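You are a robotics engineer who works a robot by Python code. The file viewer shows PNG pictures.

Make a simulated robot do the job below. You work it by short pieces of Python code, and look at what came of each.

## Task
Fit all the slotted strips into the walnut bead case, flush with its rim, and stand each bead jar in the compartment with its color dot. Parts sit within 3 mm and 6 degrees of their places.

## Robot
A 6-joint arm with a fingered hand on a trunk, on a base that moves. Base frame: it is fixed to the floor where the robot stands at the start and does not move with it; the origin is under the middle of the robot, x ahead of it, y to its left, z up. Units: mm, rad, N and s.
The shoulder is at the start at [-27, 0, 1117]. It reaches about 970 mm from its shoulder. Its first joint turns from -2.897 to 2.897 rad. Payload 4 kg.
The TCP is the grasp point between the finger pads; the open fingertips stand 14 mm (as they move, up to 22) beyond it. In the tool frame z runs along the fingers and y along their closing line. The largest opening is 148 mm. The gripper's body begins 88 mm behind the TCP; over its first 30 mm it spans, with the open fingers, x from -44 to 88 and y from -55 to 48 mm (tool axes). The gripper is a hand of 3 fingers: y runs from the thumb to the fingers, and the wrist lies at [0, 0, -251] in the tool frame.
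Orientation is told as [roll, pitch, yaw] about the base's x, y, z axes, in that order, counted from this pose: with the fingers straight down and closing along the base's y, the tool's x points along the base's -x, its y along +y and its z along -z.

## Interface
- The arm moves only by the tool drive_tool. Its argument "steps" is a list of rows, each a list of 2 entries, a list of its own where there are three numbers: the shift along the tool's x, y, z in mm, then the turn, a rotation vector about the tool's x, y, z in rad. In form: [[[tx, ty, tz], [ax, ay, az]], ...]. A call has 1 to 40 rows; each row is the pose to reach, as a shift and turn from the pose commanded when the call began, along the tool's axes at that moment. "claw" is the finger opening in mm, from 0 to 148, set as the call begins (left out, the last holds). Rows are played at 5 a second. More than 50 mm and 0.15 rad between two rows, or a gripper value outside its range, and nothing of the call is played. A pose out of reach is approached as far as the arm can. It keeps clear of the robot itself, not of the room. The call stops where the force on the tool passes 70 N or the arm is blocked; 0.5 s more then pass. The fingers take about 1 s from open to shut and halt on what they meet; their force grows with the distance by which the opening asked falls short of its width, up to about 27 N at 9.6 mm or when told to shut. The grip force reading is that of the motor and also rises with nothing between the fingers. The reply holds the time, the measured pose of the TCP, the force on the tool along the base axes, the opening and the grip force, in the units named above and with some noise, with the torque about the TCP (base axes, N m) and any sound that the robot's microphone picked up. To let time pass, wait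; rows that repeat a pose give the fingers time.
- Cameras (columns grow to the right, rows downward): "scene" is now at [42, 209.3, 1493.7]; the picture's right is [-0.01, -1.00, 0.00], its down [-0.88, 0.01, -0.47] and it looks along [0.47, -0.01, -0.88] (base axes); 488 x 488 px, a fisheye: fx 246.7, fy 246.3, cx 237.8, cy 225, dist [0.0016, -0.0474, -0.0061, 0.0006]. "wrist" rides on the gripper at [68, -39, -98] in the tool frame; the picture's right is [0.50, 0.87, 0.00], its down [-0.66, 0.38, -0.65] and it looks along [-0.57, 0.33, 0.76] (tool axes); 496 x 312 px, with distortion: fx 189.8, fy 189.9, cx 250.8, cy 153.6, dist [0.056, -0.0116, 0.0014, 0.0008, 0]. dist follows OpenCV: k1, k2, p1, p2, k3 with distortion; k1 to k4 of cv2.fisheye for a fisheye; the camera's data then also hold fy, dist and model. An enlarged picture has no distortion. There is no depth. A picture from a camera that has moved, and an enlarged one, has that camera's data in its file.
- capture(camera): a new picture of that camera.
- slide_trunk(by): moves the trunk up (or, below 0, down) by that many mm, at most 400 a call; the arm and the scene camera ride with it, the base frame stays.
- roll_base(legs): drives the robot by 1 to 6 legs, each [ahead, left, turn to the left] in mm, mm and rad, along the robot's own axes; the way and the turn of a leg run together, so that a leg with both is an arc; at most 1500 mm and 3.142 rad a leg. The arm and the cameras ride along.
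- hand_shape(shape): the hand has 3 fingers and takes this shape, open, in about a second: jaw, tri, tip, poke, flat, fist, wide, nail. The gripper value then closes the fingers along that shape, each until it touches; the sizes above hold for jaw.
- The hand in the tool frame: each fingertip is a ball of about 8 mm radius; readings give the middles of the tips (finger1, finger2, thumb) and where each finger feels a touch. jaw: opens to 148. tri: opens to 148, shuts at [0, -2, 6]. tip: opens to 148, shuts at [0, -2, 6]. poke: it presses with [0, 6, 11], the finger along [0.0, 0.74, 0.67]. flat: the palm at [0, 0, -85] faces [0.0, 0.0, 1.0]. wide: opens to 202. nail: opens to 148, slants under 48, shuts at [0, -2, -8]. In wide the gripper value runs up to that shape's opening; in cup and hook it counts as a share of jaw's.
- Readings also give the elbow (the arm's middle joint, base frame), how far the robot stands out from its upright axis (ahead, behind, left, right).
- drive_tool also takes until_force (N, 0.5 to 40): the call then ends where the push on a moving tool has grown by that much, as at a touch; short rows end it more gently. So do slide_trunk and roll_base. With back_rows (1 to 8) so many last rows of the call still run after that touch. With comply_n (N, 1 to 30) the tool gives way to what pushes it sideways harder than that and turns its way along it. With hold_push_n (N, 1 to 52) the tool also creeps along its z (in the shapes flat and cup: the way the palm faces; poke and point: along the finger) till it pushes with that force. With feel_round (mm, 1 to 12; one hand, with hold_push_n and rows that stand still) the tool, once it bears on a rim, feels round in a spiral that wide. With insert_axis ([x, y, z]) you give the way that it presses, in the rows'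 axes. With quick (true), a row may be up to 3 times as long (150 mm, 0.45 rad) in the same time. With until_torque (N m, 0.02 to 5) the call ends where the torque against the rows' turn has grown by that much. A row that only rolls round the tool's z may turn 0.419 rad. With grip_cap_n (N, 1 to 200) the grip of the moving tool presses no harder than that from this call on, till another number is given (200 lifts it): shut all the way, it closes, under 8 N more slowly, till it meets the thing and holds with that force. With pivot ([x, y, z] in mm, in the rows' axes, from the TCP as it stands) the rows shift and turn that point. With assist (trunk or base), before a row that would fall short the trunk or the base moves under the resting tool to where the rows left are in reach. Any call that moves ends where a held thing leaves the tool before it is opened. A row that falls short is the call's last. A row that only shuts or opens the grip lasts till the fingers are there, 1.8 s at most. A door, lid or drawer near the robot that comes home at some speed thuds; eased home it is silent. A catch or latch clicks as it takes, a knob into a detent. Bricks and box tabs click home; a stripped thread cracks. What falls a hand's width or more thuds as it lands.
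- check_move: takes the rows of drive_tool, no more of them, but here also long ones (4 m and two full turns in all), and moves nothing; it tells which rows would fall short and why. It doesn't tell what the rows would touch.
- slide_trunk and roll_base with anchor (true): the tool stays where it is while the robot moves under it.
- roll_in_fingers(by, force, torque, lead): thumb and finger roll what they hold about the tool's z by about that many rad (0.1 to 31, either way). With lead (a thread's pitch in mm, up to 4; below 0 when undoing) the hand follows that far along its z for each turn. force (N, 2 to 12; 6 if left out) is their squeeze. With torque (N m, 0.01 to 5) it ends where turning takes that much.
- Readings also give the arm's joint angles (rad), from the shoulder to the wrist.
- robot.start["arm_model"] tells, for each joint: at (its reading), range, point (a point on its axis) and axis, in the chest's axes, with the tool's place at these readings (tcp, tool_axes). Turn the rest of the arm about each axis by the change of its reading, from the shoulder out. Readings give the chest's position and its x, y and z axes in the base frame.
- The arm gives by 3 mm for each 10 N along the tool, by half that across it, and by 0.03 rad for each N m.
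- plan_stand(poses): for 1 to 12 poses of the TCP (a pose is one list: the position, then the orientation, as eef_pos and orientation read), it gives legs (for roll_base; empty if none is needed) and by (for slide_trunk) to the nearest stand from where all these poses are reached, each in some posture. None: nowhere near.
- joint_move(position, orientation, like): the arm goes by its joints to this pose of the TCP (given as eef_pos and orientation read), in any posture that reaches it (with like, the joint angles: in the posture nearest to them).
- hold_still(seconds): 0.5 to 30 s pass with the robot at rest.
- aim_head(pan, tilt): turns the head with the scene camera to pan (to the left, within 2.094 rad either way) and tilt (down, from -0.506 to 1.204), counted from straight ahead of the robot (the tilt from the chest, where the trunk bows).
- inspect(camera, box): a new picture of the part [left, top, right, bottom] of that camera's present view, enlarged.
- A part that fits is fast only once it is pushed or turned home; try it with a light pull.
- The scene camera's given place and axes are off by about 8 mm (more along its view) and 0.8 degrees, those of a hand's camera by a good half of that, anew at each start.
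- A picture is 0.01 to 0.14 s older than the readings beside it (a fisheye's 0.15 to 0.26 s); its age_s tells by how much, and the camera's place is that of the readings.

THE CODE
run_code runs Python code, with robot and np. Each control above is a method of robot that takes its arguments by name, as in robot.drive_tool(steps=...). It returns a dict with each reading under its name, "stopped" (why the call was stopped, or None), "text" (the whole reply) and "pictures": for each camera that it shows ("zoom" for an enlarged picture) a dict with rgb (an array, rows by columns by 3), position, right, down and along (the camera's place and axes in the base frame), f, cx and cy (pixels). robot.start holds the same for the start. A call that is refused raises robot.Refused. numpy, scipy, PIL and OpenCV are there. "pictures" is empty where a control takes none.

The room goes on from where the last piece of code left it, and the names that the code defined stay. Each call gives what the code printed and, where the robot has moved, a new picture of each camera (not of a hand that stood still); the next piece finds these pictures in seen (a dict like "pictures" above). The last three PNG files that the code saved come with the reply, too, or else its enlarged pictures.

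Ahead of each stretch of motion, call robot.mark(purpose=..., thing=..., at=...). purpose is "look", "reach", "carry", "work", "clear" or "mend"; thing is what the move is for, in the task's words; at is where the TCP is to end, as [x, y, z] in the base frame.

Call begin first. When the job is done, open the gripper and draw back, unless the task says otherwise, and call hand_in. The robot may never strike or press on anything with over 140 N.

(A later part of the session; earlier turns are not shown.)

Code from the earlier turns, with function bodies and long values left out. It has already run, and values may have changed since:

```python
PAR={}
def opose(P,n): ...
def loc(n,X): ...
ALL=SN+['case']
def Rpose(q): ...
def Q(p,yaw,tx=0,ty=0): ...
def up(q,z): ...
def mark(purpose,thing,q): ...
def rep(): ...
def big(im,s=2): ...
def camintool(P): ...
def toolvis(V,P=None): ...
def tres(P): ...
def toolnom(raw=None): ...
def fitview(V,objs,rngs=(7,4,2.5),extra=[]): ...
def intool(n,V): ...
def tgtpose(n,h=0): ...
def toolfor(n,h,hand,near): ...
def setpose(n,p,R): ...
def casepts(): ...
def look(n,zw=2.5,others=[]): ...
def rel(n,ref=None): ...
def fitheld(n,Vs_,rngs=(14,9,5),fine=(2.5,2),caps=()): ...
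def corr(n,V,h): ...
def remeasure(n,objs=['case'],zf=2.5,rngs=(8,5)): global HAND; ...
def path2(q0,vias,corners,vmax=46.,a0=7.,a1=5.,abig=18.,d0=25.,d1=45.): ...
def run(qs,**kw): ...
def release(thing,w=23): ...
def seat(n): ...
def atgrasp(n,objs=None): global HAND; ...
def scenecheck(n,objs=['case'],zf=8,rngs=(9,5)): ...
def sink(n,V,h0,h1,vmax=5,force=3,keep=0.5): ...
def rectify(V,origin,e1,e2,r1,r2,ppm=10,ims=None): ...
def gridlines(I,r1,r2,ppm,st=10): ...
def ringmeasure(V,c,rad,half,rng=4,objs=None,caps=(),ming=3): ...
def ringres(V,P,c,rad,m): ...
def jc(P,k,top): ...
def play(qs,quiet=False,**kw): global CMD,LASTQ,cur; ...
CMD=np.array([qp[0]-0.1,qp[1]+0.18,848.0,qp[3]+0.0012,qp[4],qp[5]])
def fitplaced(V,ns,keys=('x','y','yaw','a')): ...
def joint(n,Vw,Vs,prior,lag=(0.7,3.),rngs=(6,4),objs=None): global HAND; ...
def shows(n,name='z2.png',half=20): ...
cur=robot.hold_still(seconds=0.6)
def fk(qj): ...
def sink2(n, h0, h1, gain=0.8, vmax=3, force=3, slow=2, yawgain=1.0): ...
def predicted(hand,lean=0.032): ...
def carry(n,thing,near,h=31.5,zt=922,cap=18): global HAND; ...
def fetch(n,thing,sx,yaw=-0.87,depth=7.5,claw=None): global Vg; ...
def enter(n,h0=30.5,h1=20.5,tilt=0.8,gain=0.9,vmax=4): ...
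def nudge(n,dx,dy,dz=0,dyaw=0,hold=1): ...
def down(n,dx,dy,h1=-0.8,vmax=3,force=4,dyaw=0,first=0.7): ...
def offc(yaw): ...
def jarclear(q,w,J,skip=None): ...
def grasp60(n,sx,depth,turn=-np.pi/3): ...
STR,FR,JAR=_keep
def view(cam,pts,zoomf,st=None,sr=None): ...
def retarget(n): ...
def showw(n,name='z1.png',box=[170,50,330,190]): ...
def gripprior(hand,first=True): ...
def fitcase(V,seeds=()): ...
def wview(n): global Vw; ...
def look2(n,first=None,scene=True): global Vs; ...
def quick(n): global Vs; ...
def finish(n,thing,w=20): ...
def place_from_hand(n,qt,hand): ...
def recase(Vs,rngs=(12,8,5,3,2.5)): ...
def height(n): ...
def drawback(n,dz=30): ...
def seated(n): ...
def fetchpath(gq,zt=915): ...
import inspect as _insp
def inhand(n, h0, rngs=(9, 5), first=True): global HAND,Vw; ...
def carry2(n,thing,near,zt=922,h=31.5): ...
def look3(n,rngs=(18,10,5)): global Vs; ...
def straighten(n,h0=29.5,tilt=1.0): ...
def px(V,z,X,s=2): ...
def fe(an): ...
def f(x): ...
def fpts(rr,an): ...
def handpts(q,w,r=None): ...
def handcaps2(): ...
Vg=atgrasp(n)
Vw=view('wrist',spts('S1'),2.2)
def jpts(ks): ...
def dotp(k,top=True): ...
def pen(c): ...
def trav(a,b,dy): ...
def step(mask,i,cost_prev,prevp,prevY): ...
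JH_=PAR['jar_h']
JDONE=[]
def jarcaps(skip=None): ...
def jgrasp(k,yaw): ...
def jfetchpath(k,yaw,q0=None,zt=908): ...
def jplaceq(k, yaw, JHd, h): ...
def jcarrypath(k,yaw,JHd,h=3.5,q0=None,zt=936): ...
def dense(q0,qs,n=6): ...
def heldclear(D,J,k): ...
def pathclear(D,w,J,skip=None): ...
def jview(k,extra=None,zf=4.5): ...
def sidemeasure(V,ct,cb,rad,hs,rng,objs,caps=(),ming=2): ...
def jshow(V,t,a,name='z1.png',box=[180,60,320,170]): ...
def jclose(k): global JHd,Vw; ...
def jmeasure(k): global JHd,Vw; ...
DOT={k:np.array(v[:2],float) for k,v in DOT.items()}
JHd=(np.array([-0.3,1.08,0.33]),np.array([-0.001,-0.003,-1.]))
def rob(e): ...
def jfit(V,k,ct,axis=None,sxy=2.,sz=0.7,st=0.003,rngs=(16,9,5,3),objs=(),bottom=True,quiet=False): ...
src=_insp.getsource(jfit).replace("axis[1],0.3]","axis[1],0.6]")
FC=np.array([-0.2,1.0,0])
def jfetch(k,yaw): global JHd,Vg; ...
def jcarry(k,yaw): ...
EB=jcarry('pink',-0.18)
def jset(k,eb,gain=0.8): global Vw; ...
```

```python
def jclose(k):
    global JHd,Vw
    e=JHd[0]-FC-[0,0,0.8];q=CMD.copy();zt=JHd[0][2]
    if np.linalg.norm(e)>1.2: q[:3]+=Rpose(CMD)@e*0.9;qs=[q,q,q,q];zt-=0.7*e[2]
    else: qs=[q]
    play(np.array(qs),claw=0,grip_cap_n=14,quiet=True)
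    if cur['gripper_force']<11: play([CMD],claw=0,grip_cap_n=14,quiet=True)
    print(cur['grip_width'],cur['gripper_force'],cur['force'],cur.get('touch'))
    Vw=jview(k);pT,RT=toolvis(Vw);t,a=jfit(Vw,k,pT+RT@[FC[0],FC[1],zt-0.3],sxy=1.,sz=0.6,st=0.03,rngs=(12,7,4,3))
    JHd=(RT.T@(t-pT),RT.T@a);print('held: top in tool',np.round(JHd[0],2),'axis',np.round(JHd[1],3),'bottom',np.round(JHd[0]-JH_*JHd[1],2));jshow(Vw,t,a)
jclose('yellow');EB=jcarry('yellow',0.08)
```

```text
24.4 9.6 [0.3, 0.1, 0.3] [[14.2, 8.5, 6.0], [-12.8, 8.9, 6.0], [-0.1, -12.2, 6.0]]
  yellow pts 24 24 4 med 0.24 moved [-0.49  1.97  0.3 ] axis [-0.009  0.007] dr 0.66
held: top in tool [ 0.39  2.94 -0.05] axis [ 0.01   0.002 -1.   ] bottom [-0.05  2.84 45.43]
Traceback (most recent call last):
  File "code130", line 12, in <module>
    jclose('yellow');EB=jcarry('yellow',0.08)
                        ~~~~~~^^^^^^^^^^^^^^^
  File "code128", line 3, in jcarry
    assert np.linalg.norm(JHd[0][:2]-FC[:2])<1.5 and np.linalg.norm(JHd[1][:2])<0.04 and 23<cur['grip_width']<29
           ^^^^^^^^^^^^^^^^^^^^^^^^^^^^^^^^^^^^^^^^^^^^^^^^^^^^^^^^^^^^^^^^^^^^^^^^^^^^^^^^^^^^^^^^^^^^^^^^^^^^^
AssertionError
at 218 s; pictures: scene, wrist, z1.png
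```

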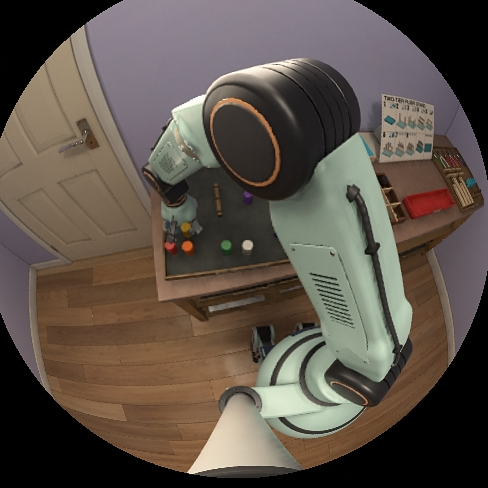

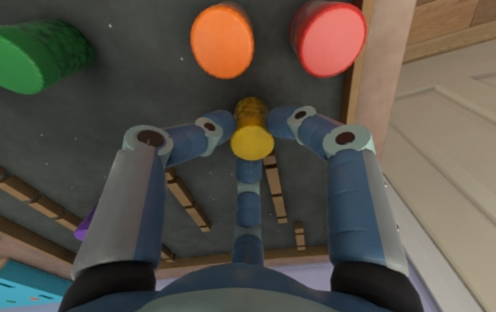

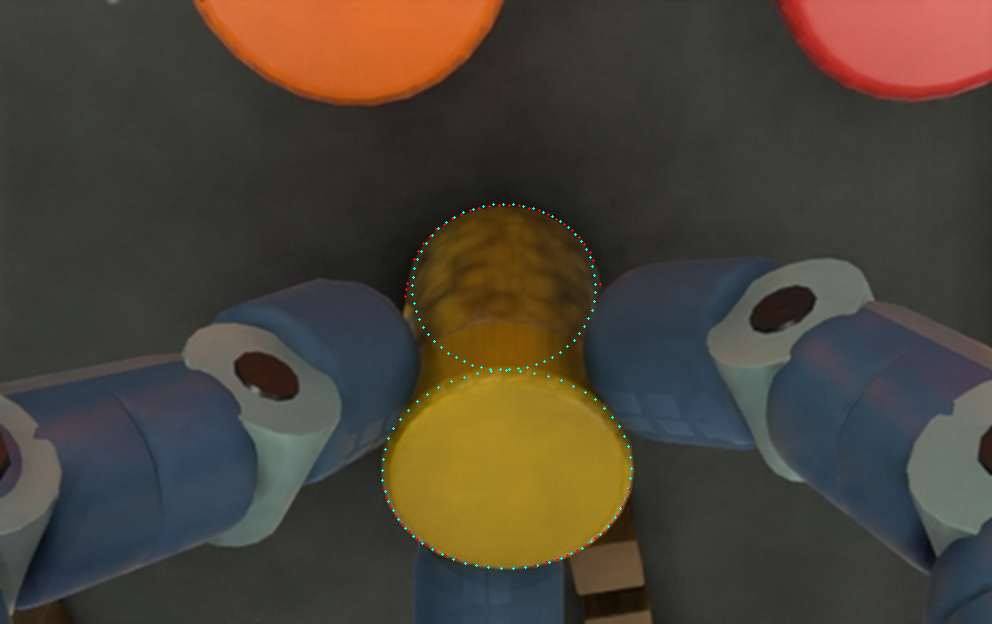

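```python
r=robot.capture(camera='wrist');print(r['text'][:700]);print(cur['text'][:700])
k='yellow';Vw=jview(k);pT,RT=toolvis(Vw);t,a=jfit(Vw,k,pT+RT@JHd[0],RT@JHd[1],sxy=1.,sz=0.6,st=0.03,rngs=(12,7,4,3))
JHd=(RT.T@(t-pT),RT.T@a);print(JHd)
```

```text
taken
t: 217.5
eef_pos: [301.5, 442.6, 871.0]
orientation: [-0.004, 0.0, -0.051]
force: [0.3, 0.1, 0.3]
mean force: [0.02, -0.1, 0.01]
wrist_torque: [0.01, 0.02, -0.03]
grip_width: 24.4
gripper_force: 9.6
shape: jaw
fingertips: [[18.6, 12.4, 5.9], [-17.9, 11.5, 6.8], [-0.9, -16.9, 6.0]]
touch: [[14.2, 8.5, 6.0], [-12.8, 8.9, 6.0], [-0.1, -12.2, 6.0]]
joint angles: [-0.742, 0.635, 0.0, 1.731, -0.152, 0.682, -0.106]
elbow: [254.4, 201.7, 1365.1]
joints allow a turn about the tool's z of: [3.142, -2.793]
trunk travel left (down, up): [-268.0, 49.0]
robot x, y, heading: [174.7, -43.6, 0.558]
stands out: [425.0, 283.0, 413.0, 260.0]
chest position: [132.8, -77.2, 1121.4]
chest axes: [[0.84, 0.5243, -0.
  yellow pts 24 24 4 med 0.25 moved [-0.1  -0.    0.09] axis [-0.011  0.008] dr 0.64
(array([ 0.4903,  2.9321, -0.144 ]), array([ 0.0114,  0.0026, -0.9999]))
at 218 s; pictures: 1583_zoom.png, 1586_zoom.png, 1587_zoom.png
```

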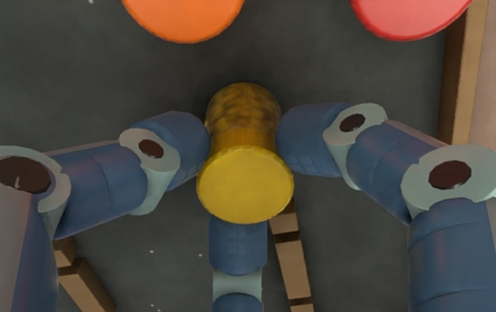

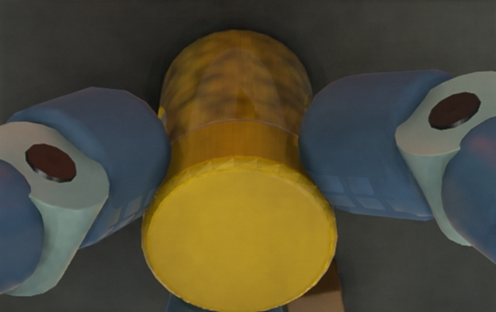

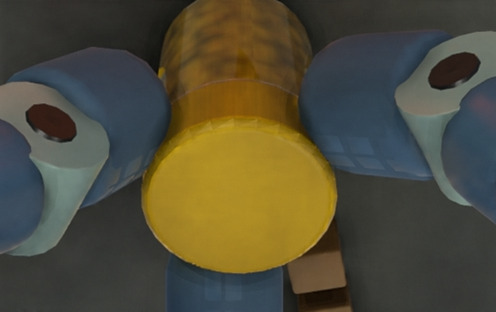

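```python
src=_insp.getsource(jcarry).replace("FC[:2])<1.5","FC[:2])<2.6");exec(src)
src=_insp.getsource(jmeasure).replace("sxy=0.5,sz=0.4,st=0.015,rngs=(9,5,3)","sxy=1.,sz=0.5,st=0.02,rngs=(18,10,5,3)");exec(src)
EB=jcarry('yellow',0.08)
```

```text
('blue', 20.0) ('red', 18.6)
t: 222.1 | eef_pos: [641.3, -37.5, 873.9] | orientation: [-0.003, -0.001, 0.082] | force: [0.0, 1.2, 0.1] | wrist_torque: [0.0, -0.01, -0.01] | grip_width: 25.0 | gripper_force: 9.7 | fingertips: [[19.2, 11.0, 4.4], [-17.4, 11.0, 5.1], [-0.3, -17.5, 6.0]] | touch: [[14.2, 9.2, 5.1], [-12.8, 8.4, 4.6], [-0.7, -12.3, 5.4]] | joint angles: [0.513, 0.534, 0.0, 1.895, 0.117, 0.59, -1.7] | joints allow a turn about the tool's z of: [4.712, -1.222]
   strips 497 275 med 0.34 [-0.4911  0.5593  0.6044  0.0002  0.0005  0.0008]
   zero 497 276 med 0.33 [-0.4926  0.5605  0.6016  0.0002  0.0005  0.0008]
  yellow pts 21 24 2 med 0.32 moved [ 0.34 -0.04  0.14] axis [-0.014 -0.   ] dr 0.62
in-hand change [-0.34 -0.07 -0.14] [ 0.001 -0.004  0.   ]
yellow bottom vs dot [0.39 0.27 2.48] top [-0.   -0.22] vis-cmd [-0.58 -2.16 -0.56]
at 222 s; pictures: scene, wrist, z1.png
```

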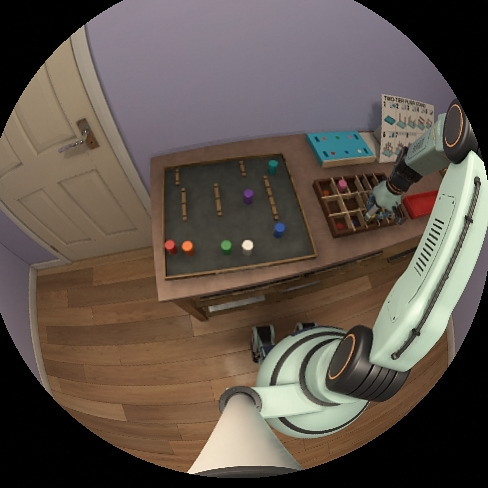

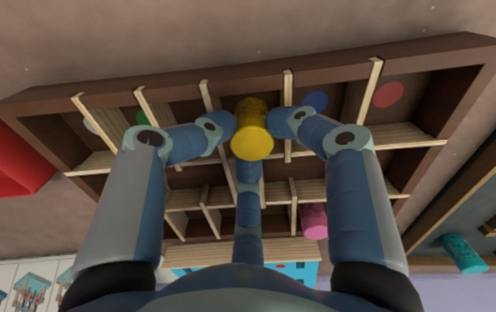

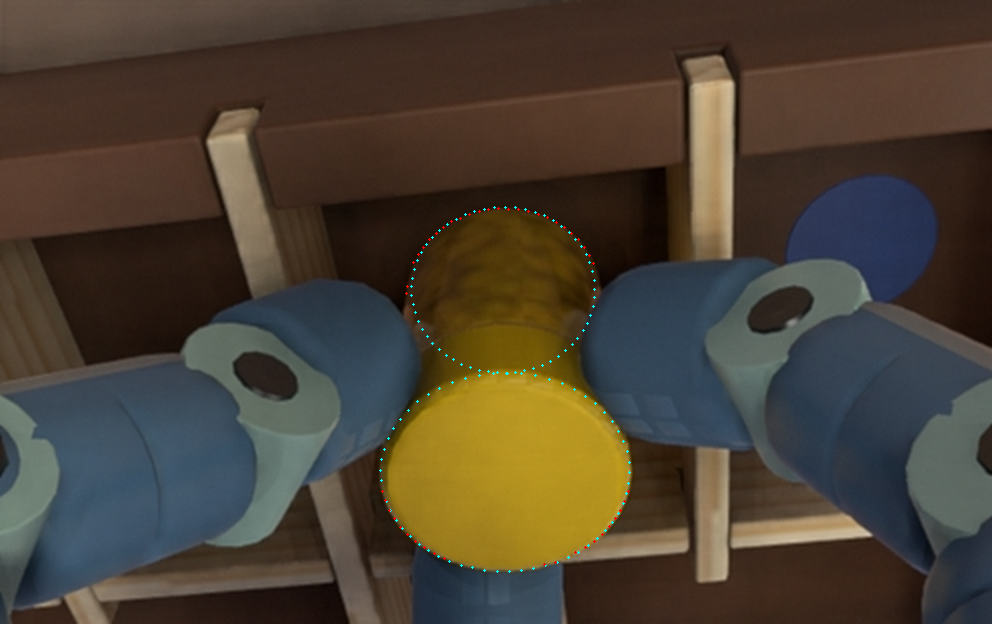

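```python
JOFF=np.array([0.9,0.7,1.0,0.0,-0.001,0])
jset('yellow',EB);jfetch('white',0.2)
```

```text
t: 223.0 | eef_pos: [640.5, -38.2, 871.9] | orientation: [-0.003, -0.003, 0.082] | force: [0.4, -0.5, 1.9] | wrist_torque: [-0.01, 0.06, 0.0] | grip_width: 25.0 | gripper_force: 10.1 | fingertips: [[19.2, 11.0, 4.4], [-17.4, 11.0, 5.1], [-0.3, -17.5, 6.0]] | touch: [[13.6, 8.9, 4.9], [-13.4, 8.8, 4.8], [-0.5, -12.5, 6.0]] | joint angles: [0.513, 0.539, 0.0, 1.895, 0.119, 0.586, -1.7] | joints allow a turn about the tool's z of: [4.712, -1.222]
   strips 492 280 med 0.34 [-1.0705 -0.3587 -0.991   0.0004 -0.0003  0.0005]
   zero 493 274 med 0.34 [-1.3764 -0.2834 -1.0265  0.0006  0.0006  0.0007]
  yellow pts 30 24 29 med 0.23 moved [0.48 0.16 0.04] axis [-0.  0.] dr 0.69
yellow stands off its dot by [0.19 0.47 0.04]
('green', 15.4) ('white', 5.8)
t: 227.6 | eef_pos: [345.4, 262.9, 870.5] | orientation: [-0.004, 0.001, 0.198] | force: [0.2, 0.8, -1.0] | wrist_torque: [0.01, 0.01, 0.01] | grip_width: 45.0 | gripper_force: 0.1 | fingertips: [[26.3, 15.5, 6.4], [-25.6, 14.8, 6.4], [0.1, -30.0, 5.3]] | joint angles: [-0.494, 0.375, 0.0, 2.265, -0.178, 0.386, -0.557] | joints allow a turn about the tool's z of: [3.491, -2.443]
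  white pts 30 24 29 med 0.27 moved [-0.27  1.37  0.28] axis [ 0. -0.] dr 0.62
jar top in tool [ 0.5   2.1  -0.22] hand off in base [ 0.9  -0.94 -1.02]
at 228 s; pictures: scene, wrist, z2.png, z1.png
```

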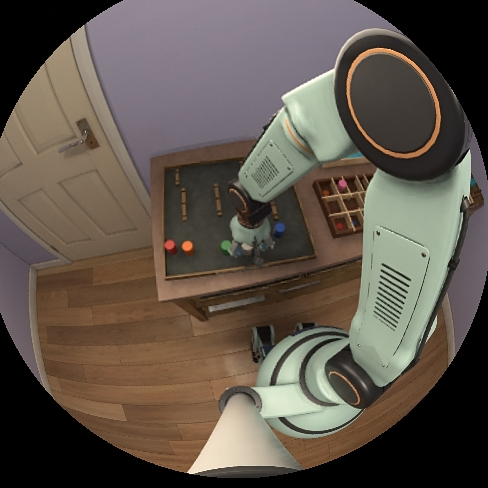

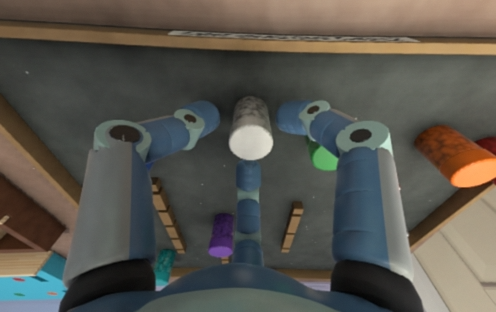

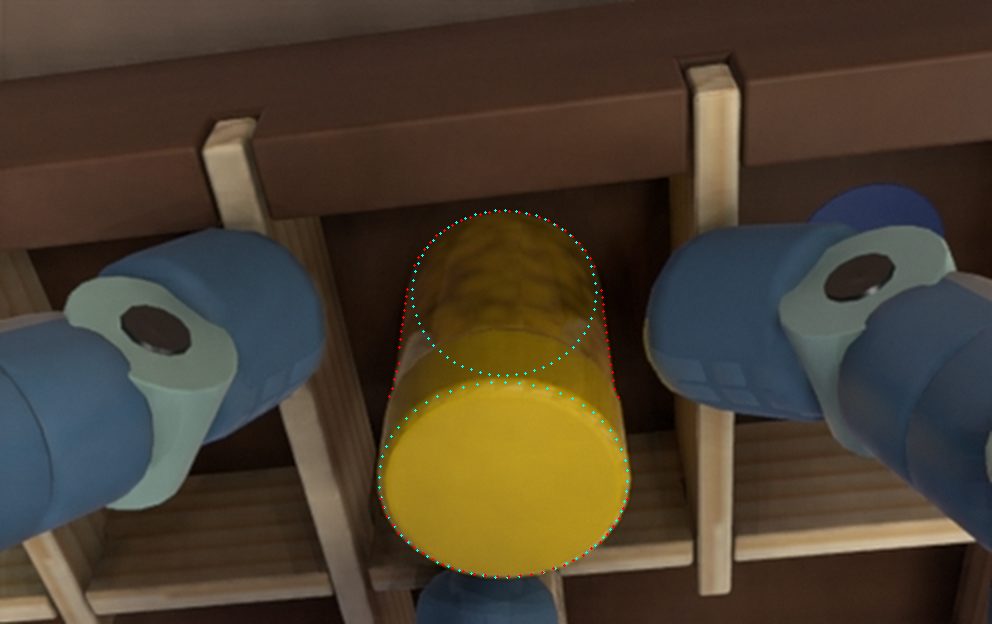

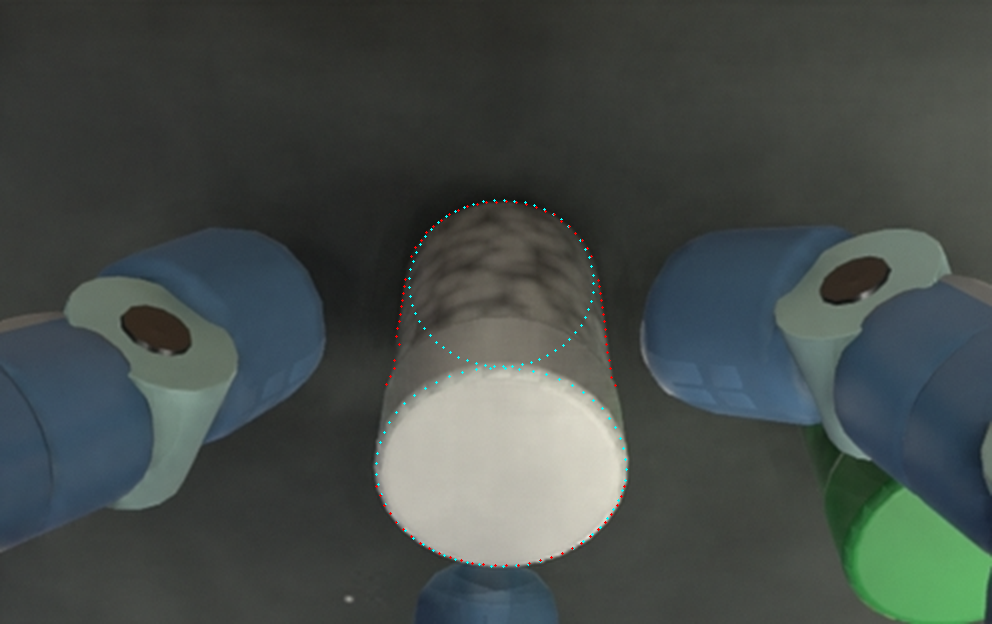

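```python
src=_insp.getsource(jclose).replace("Rpose(CMD)@e*0.9","Rpose(CMD)@(e*[0.55,0.55,0.9])").replace("cur['gripper_force']<11","cur['gripper_force']<7");exec(src)
jclose('white');EB=jcarry('white',0.08)
```

```text
27.4 14.0 [0.3, 0.5, 0.4] [[14.0, 8.4, 5.0], [-13.1, 8.2, 5.0], [-0.7, -13.0, 4.7]]
  white pts 25 24 6 med 0.24 moved [-0.52  0.5   0.07] axis [-0.002  0.002] dr 0.61
held: top in tool [0.21 1.59 0.13] axis [ 0.003  0.001 -1.   ] bottom [ 0.05  1.56 45.61]
('yellow', 17.7) ('green', 16.7)
t: 233.2 | eef_pos: [731.5, -141.3, 874.2] | orientation: [0.003, -0.002, 0.084] | force: [0.8, -0.1, 0.3] | wrist_torque: [0.01, -0.01, 0.02] | grip_width: 26.5 | gripper_force: 13.9 | fingertips: [[17.2, 10.0, 6.0], [-17.5, 10.3, 4.7], [0.1, -17.9, 5.1]] | touch: [[13.7, 8.6, 5.2], [-13.1, 9.0, 4.8], [-0.6, -13.1, 4.9]] | joint angles: [0.703, 0.735, 0.0, 1.499, 0.129, 0.803, -1.887] | joints allow a turn about the tool's z of: [4.887, -1.047]
   strips 297 154 med 0.37 [-0.4309  0.3026 -0.1952  0.0014  0.0005 -0.0013]
   zero 297 154 med 0.38 [-0.3968  0.3089 -0.2178  0.0014  0.0004 -0.0013]
  white pts 23 24 4 med 0.34 moved [0.08 0.58 0.18] axis [-0.009 -0.004] dr 0.66
in-hand change [-0.13  0.57 -0.18] [ 0.003 -0.001  0.   ]
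white bottom vs dot [0.24 0.58 2.99] top [0.11 0.15] vis-cmd [-0.32 -2.56 -0.1 ]
at 233 s; pictures: scene, wrist, z1.png
```

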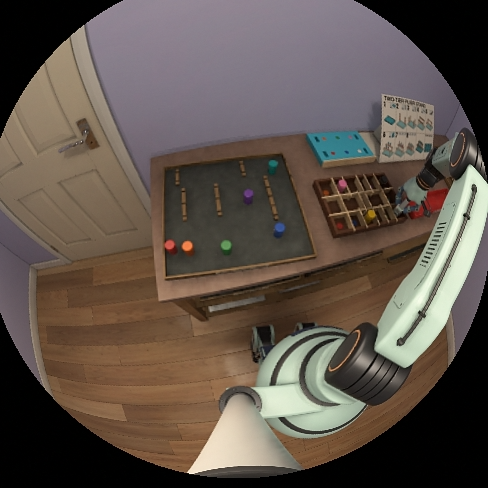

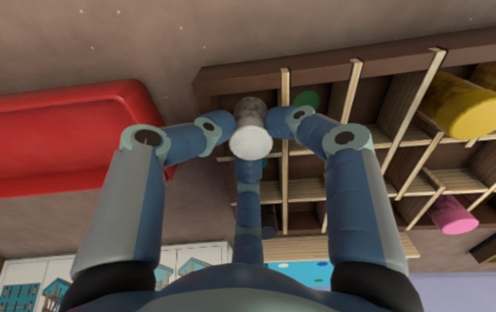

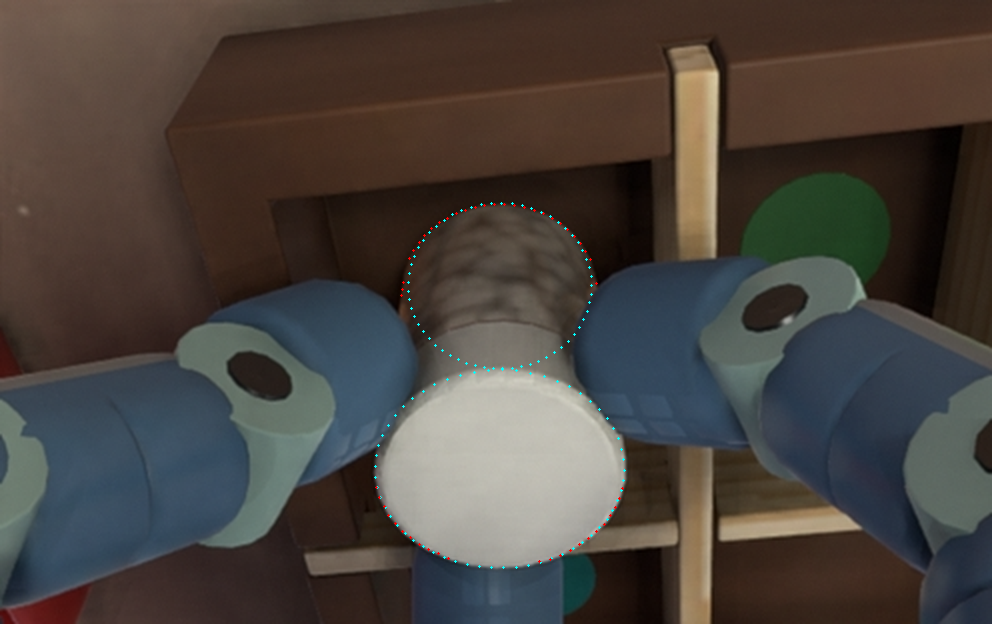

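```python
FC=np.array([0.1,1.4,0]);JOFF=np.array([0.4,1.1,1.3,0.0,-0.001,0])
jset('white',EB);jfetch('blue',-0.05)
```

```text
t: 234.5 | eef_pos: [732.7, -141.3, 872.0] | orientation: [0.003, -0.002, 0.084] | force: [-0.5, 0.5, 1.0] | wrist_torque: [0.01, 0.02, -0.02] | grip_width: 26.6 | gripper_force: 13.8 | fingertips: [[17.7, 11.5, 5.4], [-17.5, 10.3, 4.7], [0.1, -17.9, 5.1]] | touch: [[15.2, 8.2, 4.9], [-13.3, 9.6, 5.2], [-1.2, -13.4, 4.6]] | joint angles: [0.703, 0.738, 0.0, 1.499, 0.129, 0.798, -1.887] | joints allow a turn about the tool's z of: [4.887, -1.047] | stopped in row 3: the force on the tool changed by as much as was asked; the commanded pose now lies on the row's line, as far along as the tool got
   strips 310 143 med 0.46 [-1.2894  0.1137  0.7281  0.0004  0.0012  0.0006]
   zero 312 142 med 0.47 [-1.2655  0.2192  0.5944  0.0007  0.0012  0.0006]
  white pts 30 24 30 med 0.22 moved [0.62 0.33 0.  ] axis [ 0. -0.] dr 0.70
white stands off its dot by [0.16 0.69 0.  ]
('yellow', 21.2) ('blue', 6.3)
t: 239.4 | eef_pos: [438.0, 211.3, 872.2] | orientation: [0.003, -0.006, -0.051] | force: [-0.1, 0.1, 1.0] | wrist_torque: [-0.05, 0.06, 0.04] | grip_width: 42.3 | gripper_force: 0.1 | fingertips: [[26.3, 14.5, 6.5], [-26.2, 14.8, 5.8], [0.7, -30.3, 6.1]] | joint angles: [-0.216, 0.38, 0.0, 2.218, -0.084, 0.405, -0.672] | joints allow a turn about the tool's z of: [3.665, -2.269]
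  blue pts 30 23 28 med 0.29 moved [ 0.87 -0.03  0.35] axis [-0.     0.001] dr 0.71
jar top in tool [-0.52  0.95  1.19] hand off in base [-0.6   0.48  0.39]
at 239 s; pictures: scene, wrist, z2.png, z1.png
```

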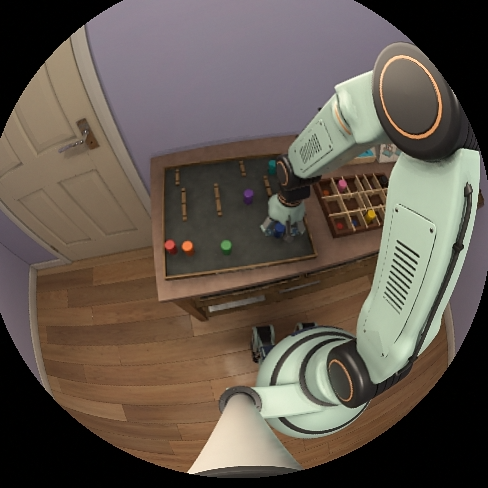

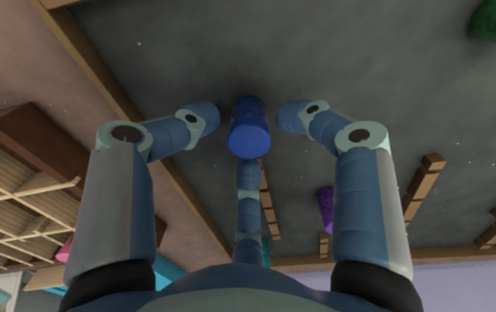

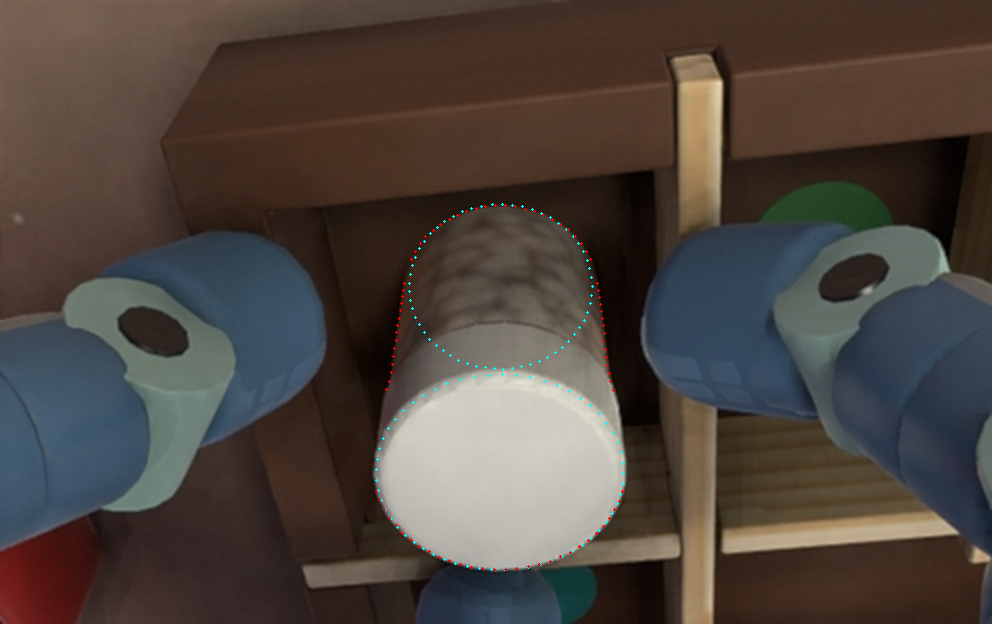

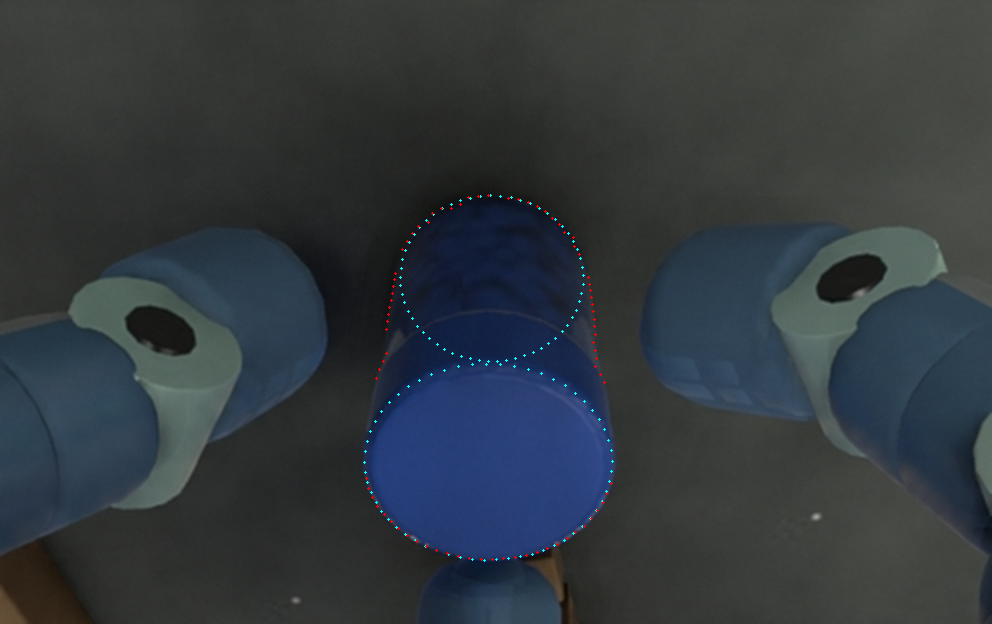

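```python
jclose('blue');EB=jcarry('blue',-0.18)
```

```text
23.6 13.9 [0.4, 0.5, -0.1] [[13.0, 8.2, 5.9], [-13.4, 8.0, 5.9], [0.4, -13.6, 6.8]]
  blue pts 22 24 5 med 0.29 moved [ 0.87 -0.37  0.45] axis [ 0.002 -0.002] dr 0.68
held: top in tool [-0.79  1.08  0.45] axis [-0.007 -0.    -1.   ] bottom [-0.47  1.1  45.93]
('yellow', 24.4) ('yellow', 18.3)
t: 243.6 | eef_pos: [605.6, 4.9, 873.4] | orientation: [-0.002, -0.001, -0.183] | force: [0.1, -0.8, -0.5] | wrist_torque: [0.03, -0.01, -0.03] | grip_width: 24.0 | gripper_force: 14.3 | fingertips: [[17.8, 9.7, 5.4], [-17.0, 9.6, 6.4], [0.5, -19.3, 4.6]] | touch: [[12.4, 8.0, 6.4], [-13.1, 7.6, 5.5], [-1.0, -13.5, 6.2]] | joint angles: [0.417, 0.475, 0.0, 2.005, 0.108, 0.536, -1.339] | joints allow a turn about the tool's z of: [4.363, -1.571]
   strips 385 246 med 0.22 [-0.551   1.0242 -0.0673 -0.0009  0.0005  0.0002]
   zero 385 245 med 0.22 [-0.5736  1.045  -0.077  -0.0008  0.0005  0.0002]
  blue pts 21 24 3 med 0.34 moved [0.04 0.68 0.15] axis [0.006 0.011] dr 0.71
in-hand change [ 0.08  0.68 -0.15] [0.003 0.012 0.   ]
blue bottom vs dot [-0.13  0.75  3.16] top [-0.32  1.27] vis-cmd [-0.38 -1.2   0.11]
at 244 s; pictures: scene, wrist, z1.png
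```

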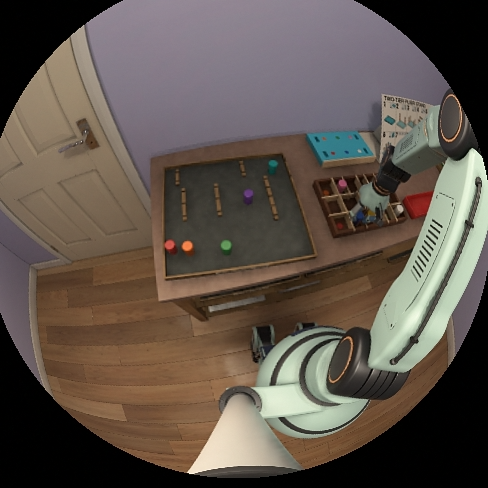

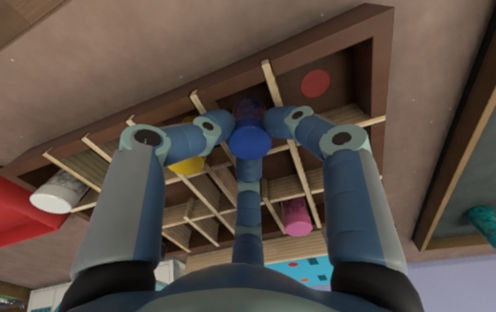

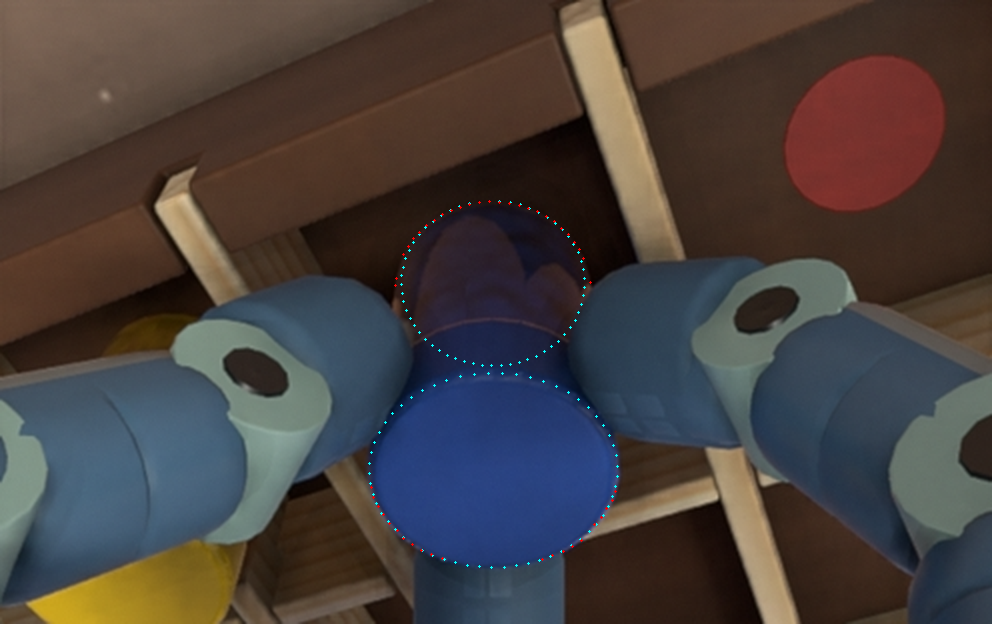

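```python
q=toolnom();print(jarclear(q,46,JAR,'blue'))
src=_insp.getsource(jcarrypath).replace("+offc(yaw)","+offc(yaw)+[-0.35,-0.35,0,0,0,0]");exec(src)
jset('blue',np.array([-0.2,1.0,EB[2]]));jfetch('green',-0.31)
```

```text
('yellow', 19.1)
t: 245.1 | eef_pos: [605.5, 3.7, 871.2] | orientation: [0.0, -0.001, -0.183] | force: [0.2, 0.6, 0.4] | wrist_torque: [0.01, 0.01, -0.01] | grip_width: 24.1 | gripper_force: 13.9 | fingertips: [[17.8, 9.7, 5.4], [-17.0, 9.6, 6.4], [0.5, -19.3, 4.6]] | touch: [[13.7, 9.2, 5.7], [-13.6, 7.9, 5.9], [-0.2, -13.1, 4.8]] | joint angles: [0.417, 0.48, 0.0, 2.009, 0.112, 0.525, -1.342] | joints allow a turn about the tool's z of: [4.363, -1.571] | stopped in row 3: the force on the tool changed by as much as was asked; the commanded pose now lies on the row's line, as far along as the tool got
   strips 323 197 med 0.27 [ 0.5629 -0.0651 -0.6401  0.0001 -0.0006 -0.0009]
   zero 323 197 med 0.26 [ 0.5676 -0.0647 -0.6402  0.0001 -0.0007 -0.0009]
  blue pts 29 23 29 med 0.36 moved [0.14 0.24 0.03] axis [ 0. -0.] dr 0.71
blue stands off its dot by [-0.09  0.26  0.03]
('yellow', 18.3) ('blue', 6.2)
t: 249.7 | eef_pos: [310.8, 316.1, 871.3] | orientation: [-0.002, -0.001, -0.309] | force: [0.1, -0.5, 0.2] | wrist_torque: [-0.02, -0.01, 0.01] | grip_width: 43.9 | gripper_force: 0.1 | fingertips: [[26.1, 15.3, 6.1], [-25.9, 14.8, 5.9], [0.1, -30.7, 5.6]] | joint angles: [-0.63, 0.426, 0.0, 2.162, -0.195, 0.449, 0.099] | joints allow a turn about the tool's z of: [2.793, -3.142]
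  green pts 30 19 27 med 0.34 moved [0.63 0.09 0.89] axis [0.    0.001] dr 0.61
jar top in tool [-1.65  0.96  1.48] hand off in base [-1.53  0.96  0.68]
at 250 s; pictures: scene, wrist, z2.png, z1.png
```

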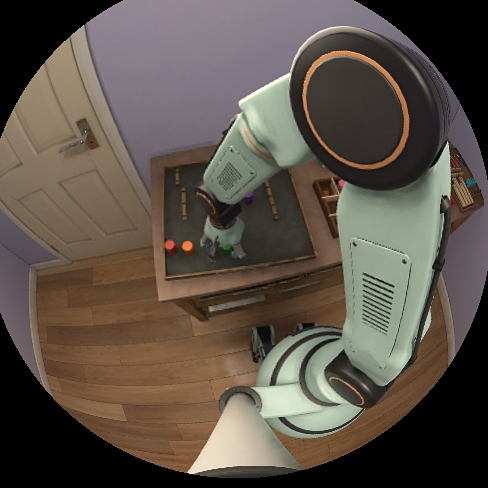

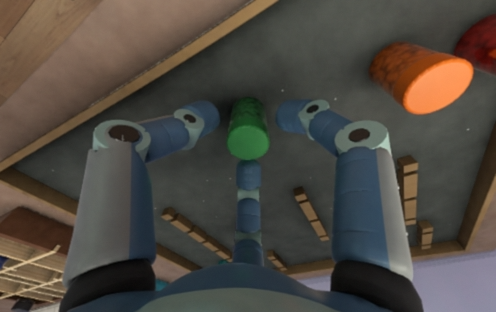

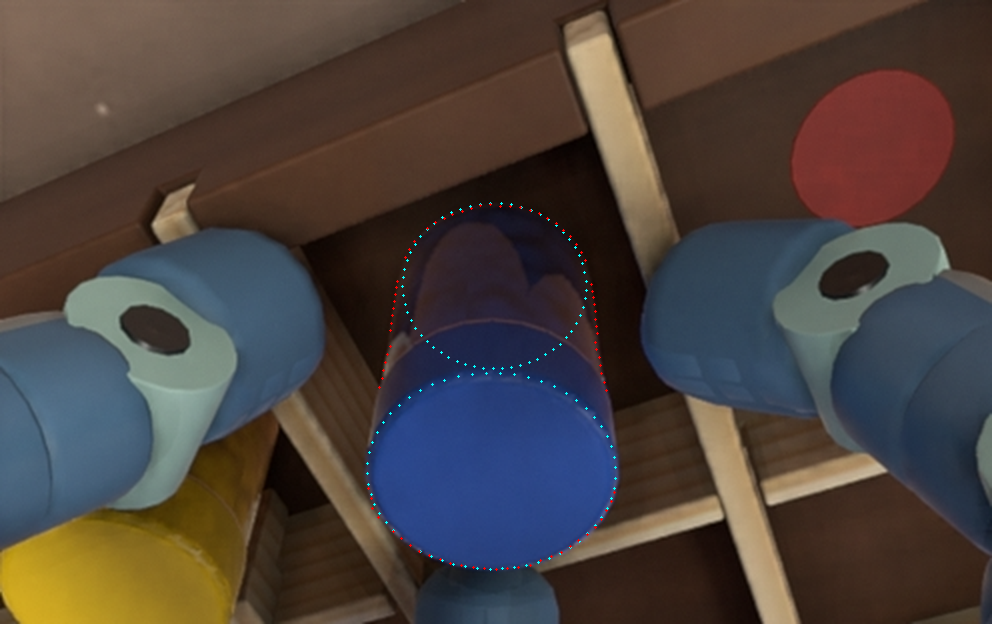

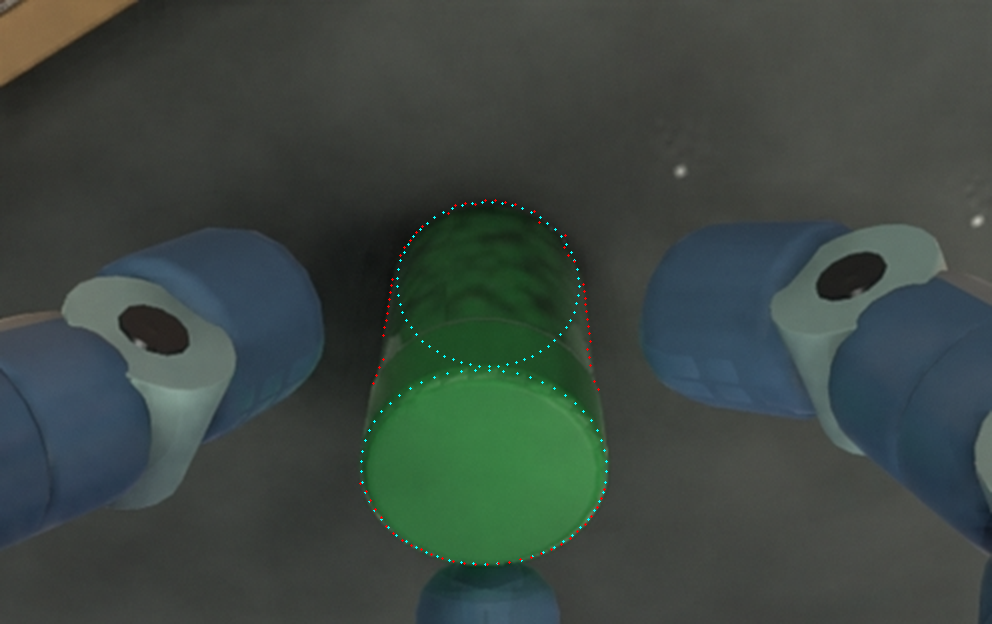

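```python
jclose('green');EB=jcarry('green',-0.31);print(jarclear(toolnom(),46,JAR,'green'))
```

```text
25.2 14.4 [0.4, -0.6, 0.0] [[12.7, 7.5, 6.2], [-12.4, 7.6, 5.2], [0.4, -15.4, 5.9]]
  green pts 21 23 6 med 0.37 moved [ 0.55 -1.33  0.2 ] axis [ 0.002 -0.016] dr 0.66
held: top in tool [-0.83  0.3   0.5 ] axis [-0.009 -0.014 -1.   ] bottom [-0.44  0.93 45.98]
('yellow', 17.1) ('white', 17.6)
t: 255.4 | eef_pos: [699.8, -104.4, 875.8] | orientation: [-0.015, -0.011, -0.307] | force: [-0.1, -0.8, -0.5] | wrist_torque: [0.03, -0.04, 0.03] | grip_width: 25.7 | gripper_force: 13.7 | fingertips: [[17.4, 9.1, 5.8], [-16.6, 9.5, 6.1], [-0.1, -20.2, 4.6]] | touch: [[13.8, 5.7, 6.6], [-13.4, 6.7, 5.7], [0.1, -14.7, 4.4]] | joint angles: [0.637, 0.648, 0.0, 1.663, 0.103, 0.71, -1.415] | joints allow a turn about the tool's z of: [4.363, -1.571]
   strips 266 151 med 0.3 [-0.1339 -0.5411 -0.2969  0.0015  0.0013  0.0006]
   zero 266 150 med 0.28 [-0.0864 -0.5902 -0.2397  0.0013  0.0009  0.0008]
  green pts 22 24 6 med 0.32 moved [ 0.01 -0.03  0.12] axis [-0.002  0.005] dr 0.68
in-hand change [-0.02 -0.03 -0.12] [ 0.     0.005 -0.   ]
green bottom vs dot [ 0.64 -0.31  3.72] top [ 0.42 -0.25] vis-cmd [-0.38 -1.61  0.69]
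('white', 17.2)
at 255 s; pictures: scene, wrist, z1.png
```

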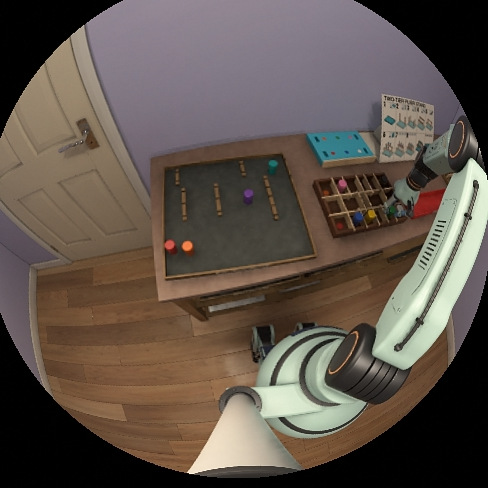

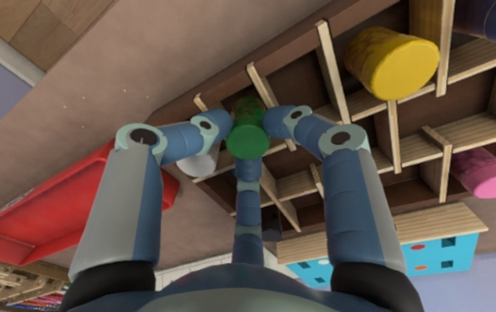

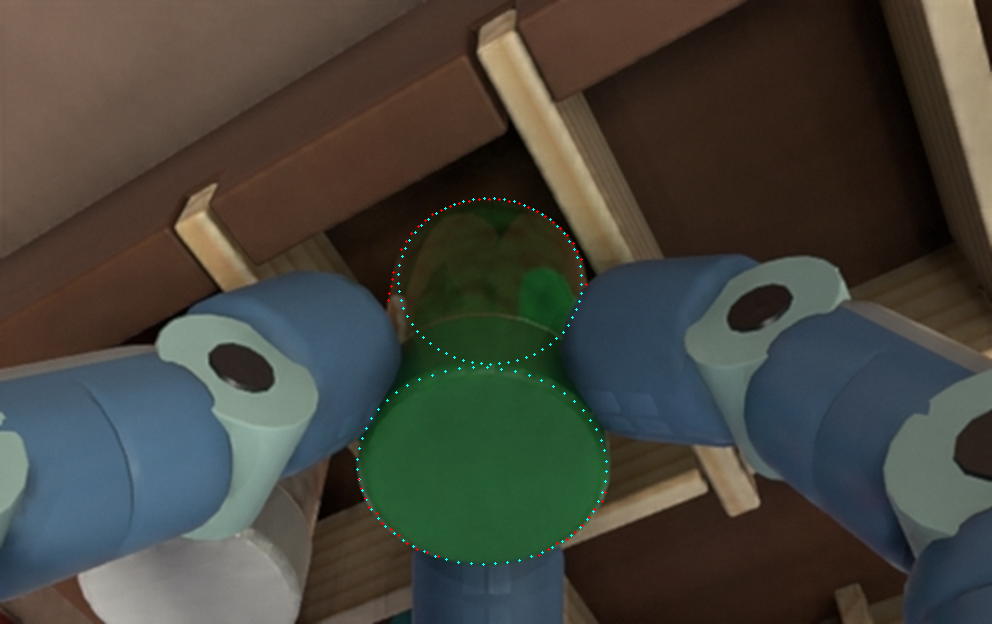

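```python
JOFF=np.array([1.4,0.4,1.2,0.0,-0.001,0])
jset('green',EB)
for y in (-0.7,-0.55,-0.45,-0.31,-0.15): print(y,jarclear(jgrasp('red',y),44,JAR,'red'),jarclear(Q(dotp('red')+[0,0,1],y),44,JAR,'red'))
y=max((-0.55,-0.45,-0.31),key=lambda y:jarclear(jgrasp('red',y),44,JAR,'red')[1]);YR=y
jfetch('red',y)
```

```text
t: 256.3 | eef_pos: [700.7, -104.0, 872.2] | orientation: [-0.015, -0.011, -0.307] | force: [0.7, 1.2, 0.5] | wrist_torque: [0.02, 0.0, 0.01] | grip_width: 25.7 | gripper_force: 13.9 | fingertips: [[17.4, 9.1, 5.8], [-16.6, 9.5, 6.1], [-0.1, -20.2, 4.6]] | touch: [[14.5, 5.9, 6.0], [-13.2, 7.4, 6.2], [-0.1, -15.0, 4.7]] | joint angles: [0.635, 0.656, 0.0, 1.662, 0.103, 0.703, -1.414] | joints allow a turn about the tool's z of: [4.363, -1.571]
   strips 240 128 med 0.38 [-0.006  -0.0405  0.2043 -0.0011 -0.0001  0.0011]
   zero 239 138 med 0.29 [ 0.2159 -0.0891  0.1153 -0.0012 -0.0009  0.0011]
  green pts 30 22 29 med 0.32 moved [ 0.03 -0.28 -0.01] axis [-0. -0.] dr 0.67
green stands off its dot by [ 0.23 -0.17 -0.01]
-0.7 ('orange', 15.3) ('blue', 11.3)
-0.55 ('orange', 19.9) ('blue', 16.8)
-0.45 ('orange', 17.2) ('blue', 20.3)
-0.31 ('orange', 12.5) ('blue', 24.1)
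-0.15 ('orange', 6.6) ('blue', 18.9)
('white', 18.1) ('green', 5.6)
t: 262.1 | eef_pos: [232.4, 450.2, 871.6] | orientation: [-0.003, -0.005, -0.547] | force: [-0.1, 0.9, 0.0] | wrist_torque: [-0.02, 0.01, 0.03] | grip_width: 44.7 | gripper_force: 0.1 | fingertips: [[25.9, 15.4, 6.1], [-26.7, 15.6, 6.2], [0.9, -30.6, 5.8]] | joint angles: [-0.876, 0.635, 0.0, 1.759, -0.178, 0.668, 0.546] | joints allow a turn about the tool's z of: [2.443, -3.491]
  red pts 30 24 30 med 0.24 moved [ 0.85 -0.62  0.2 ] axis [-0. -0.] dr 0.66
jar top in tool [0.35 1.59 1.26] hand off in base [ 0.11 -0.29  0.46]
at 262 s; pictures: scene, wrist, z2.png, z1.png
```

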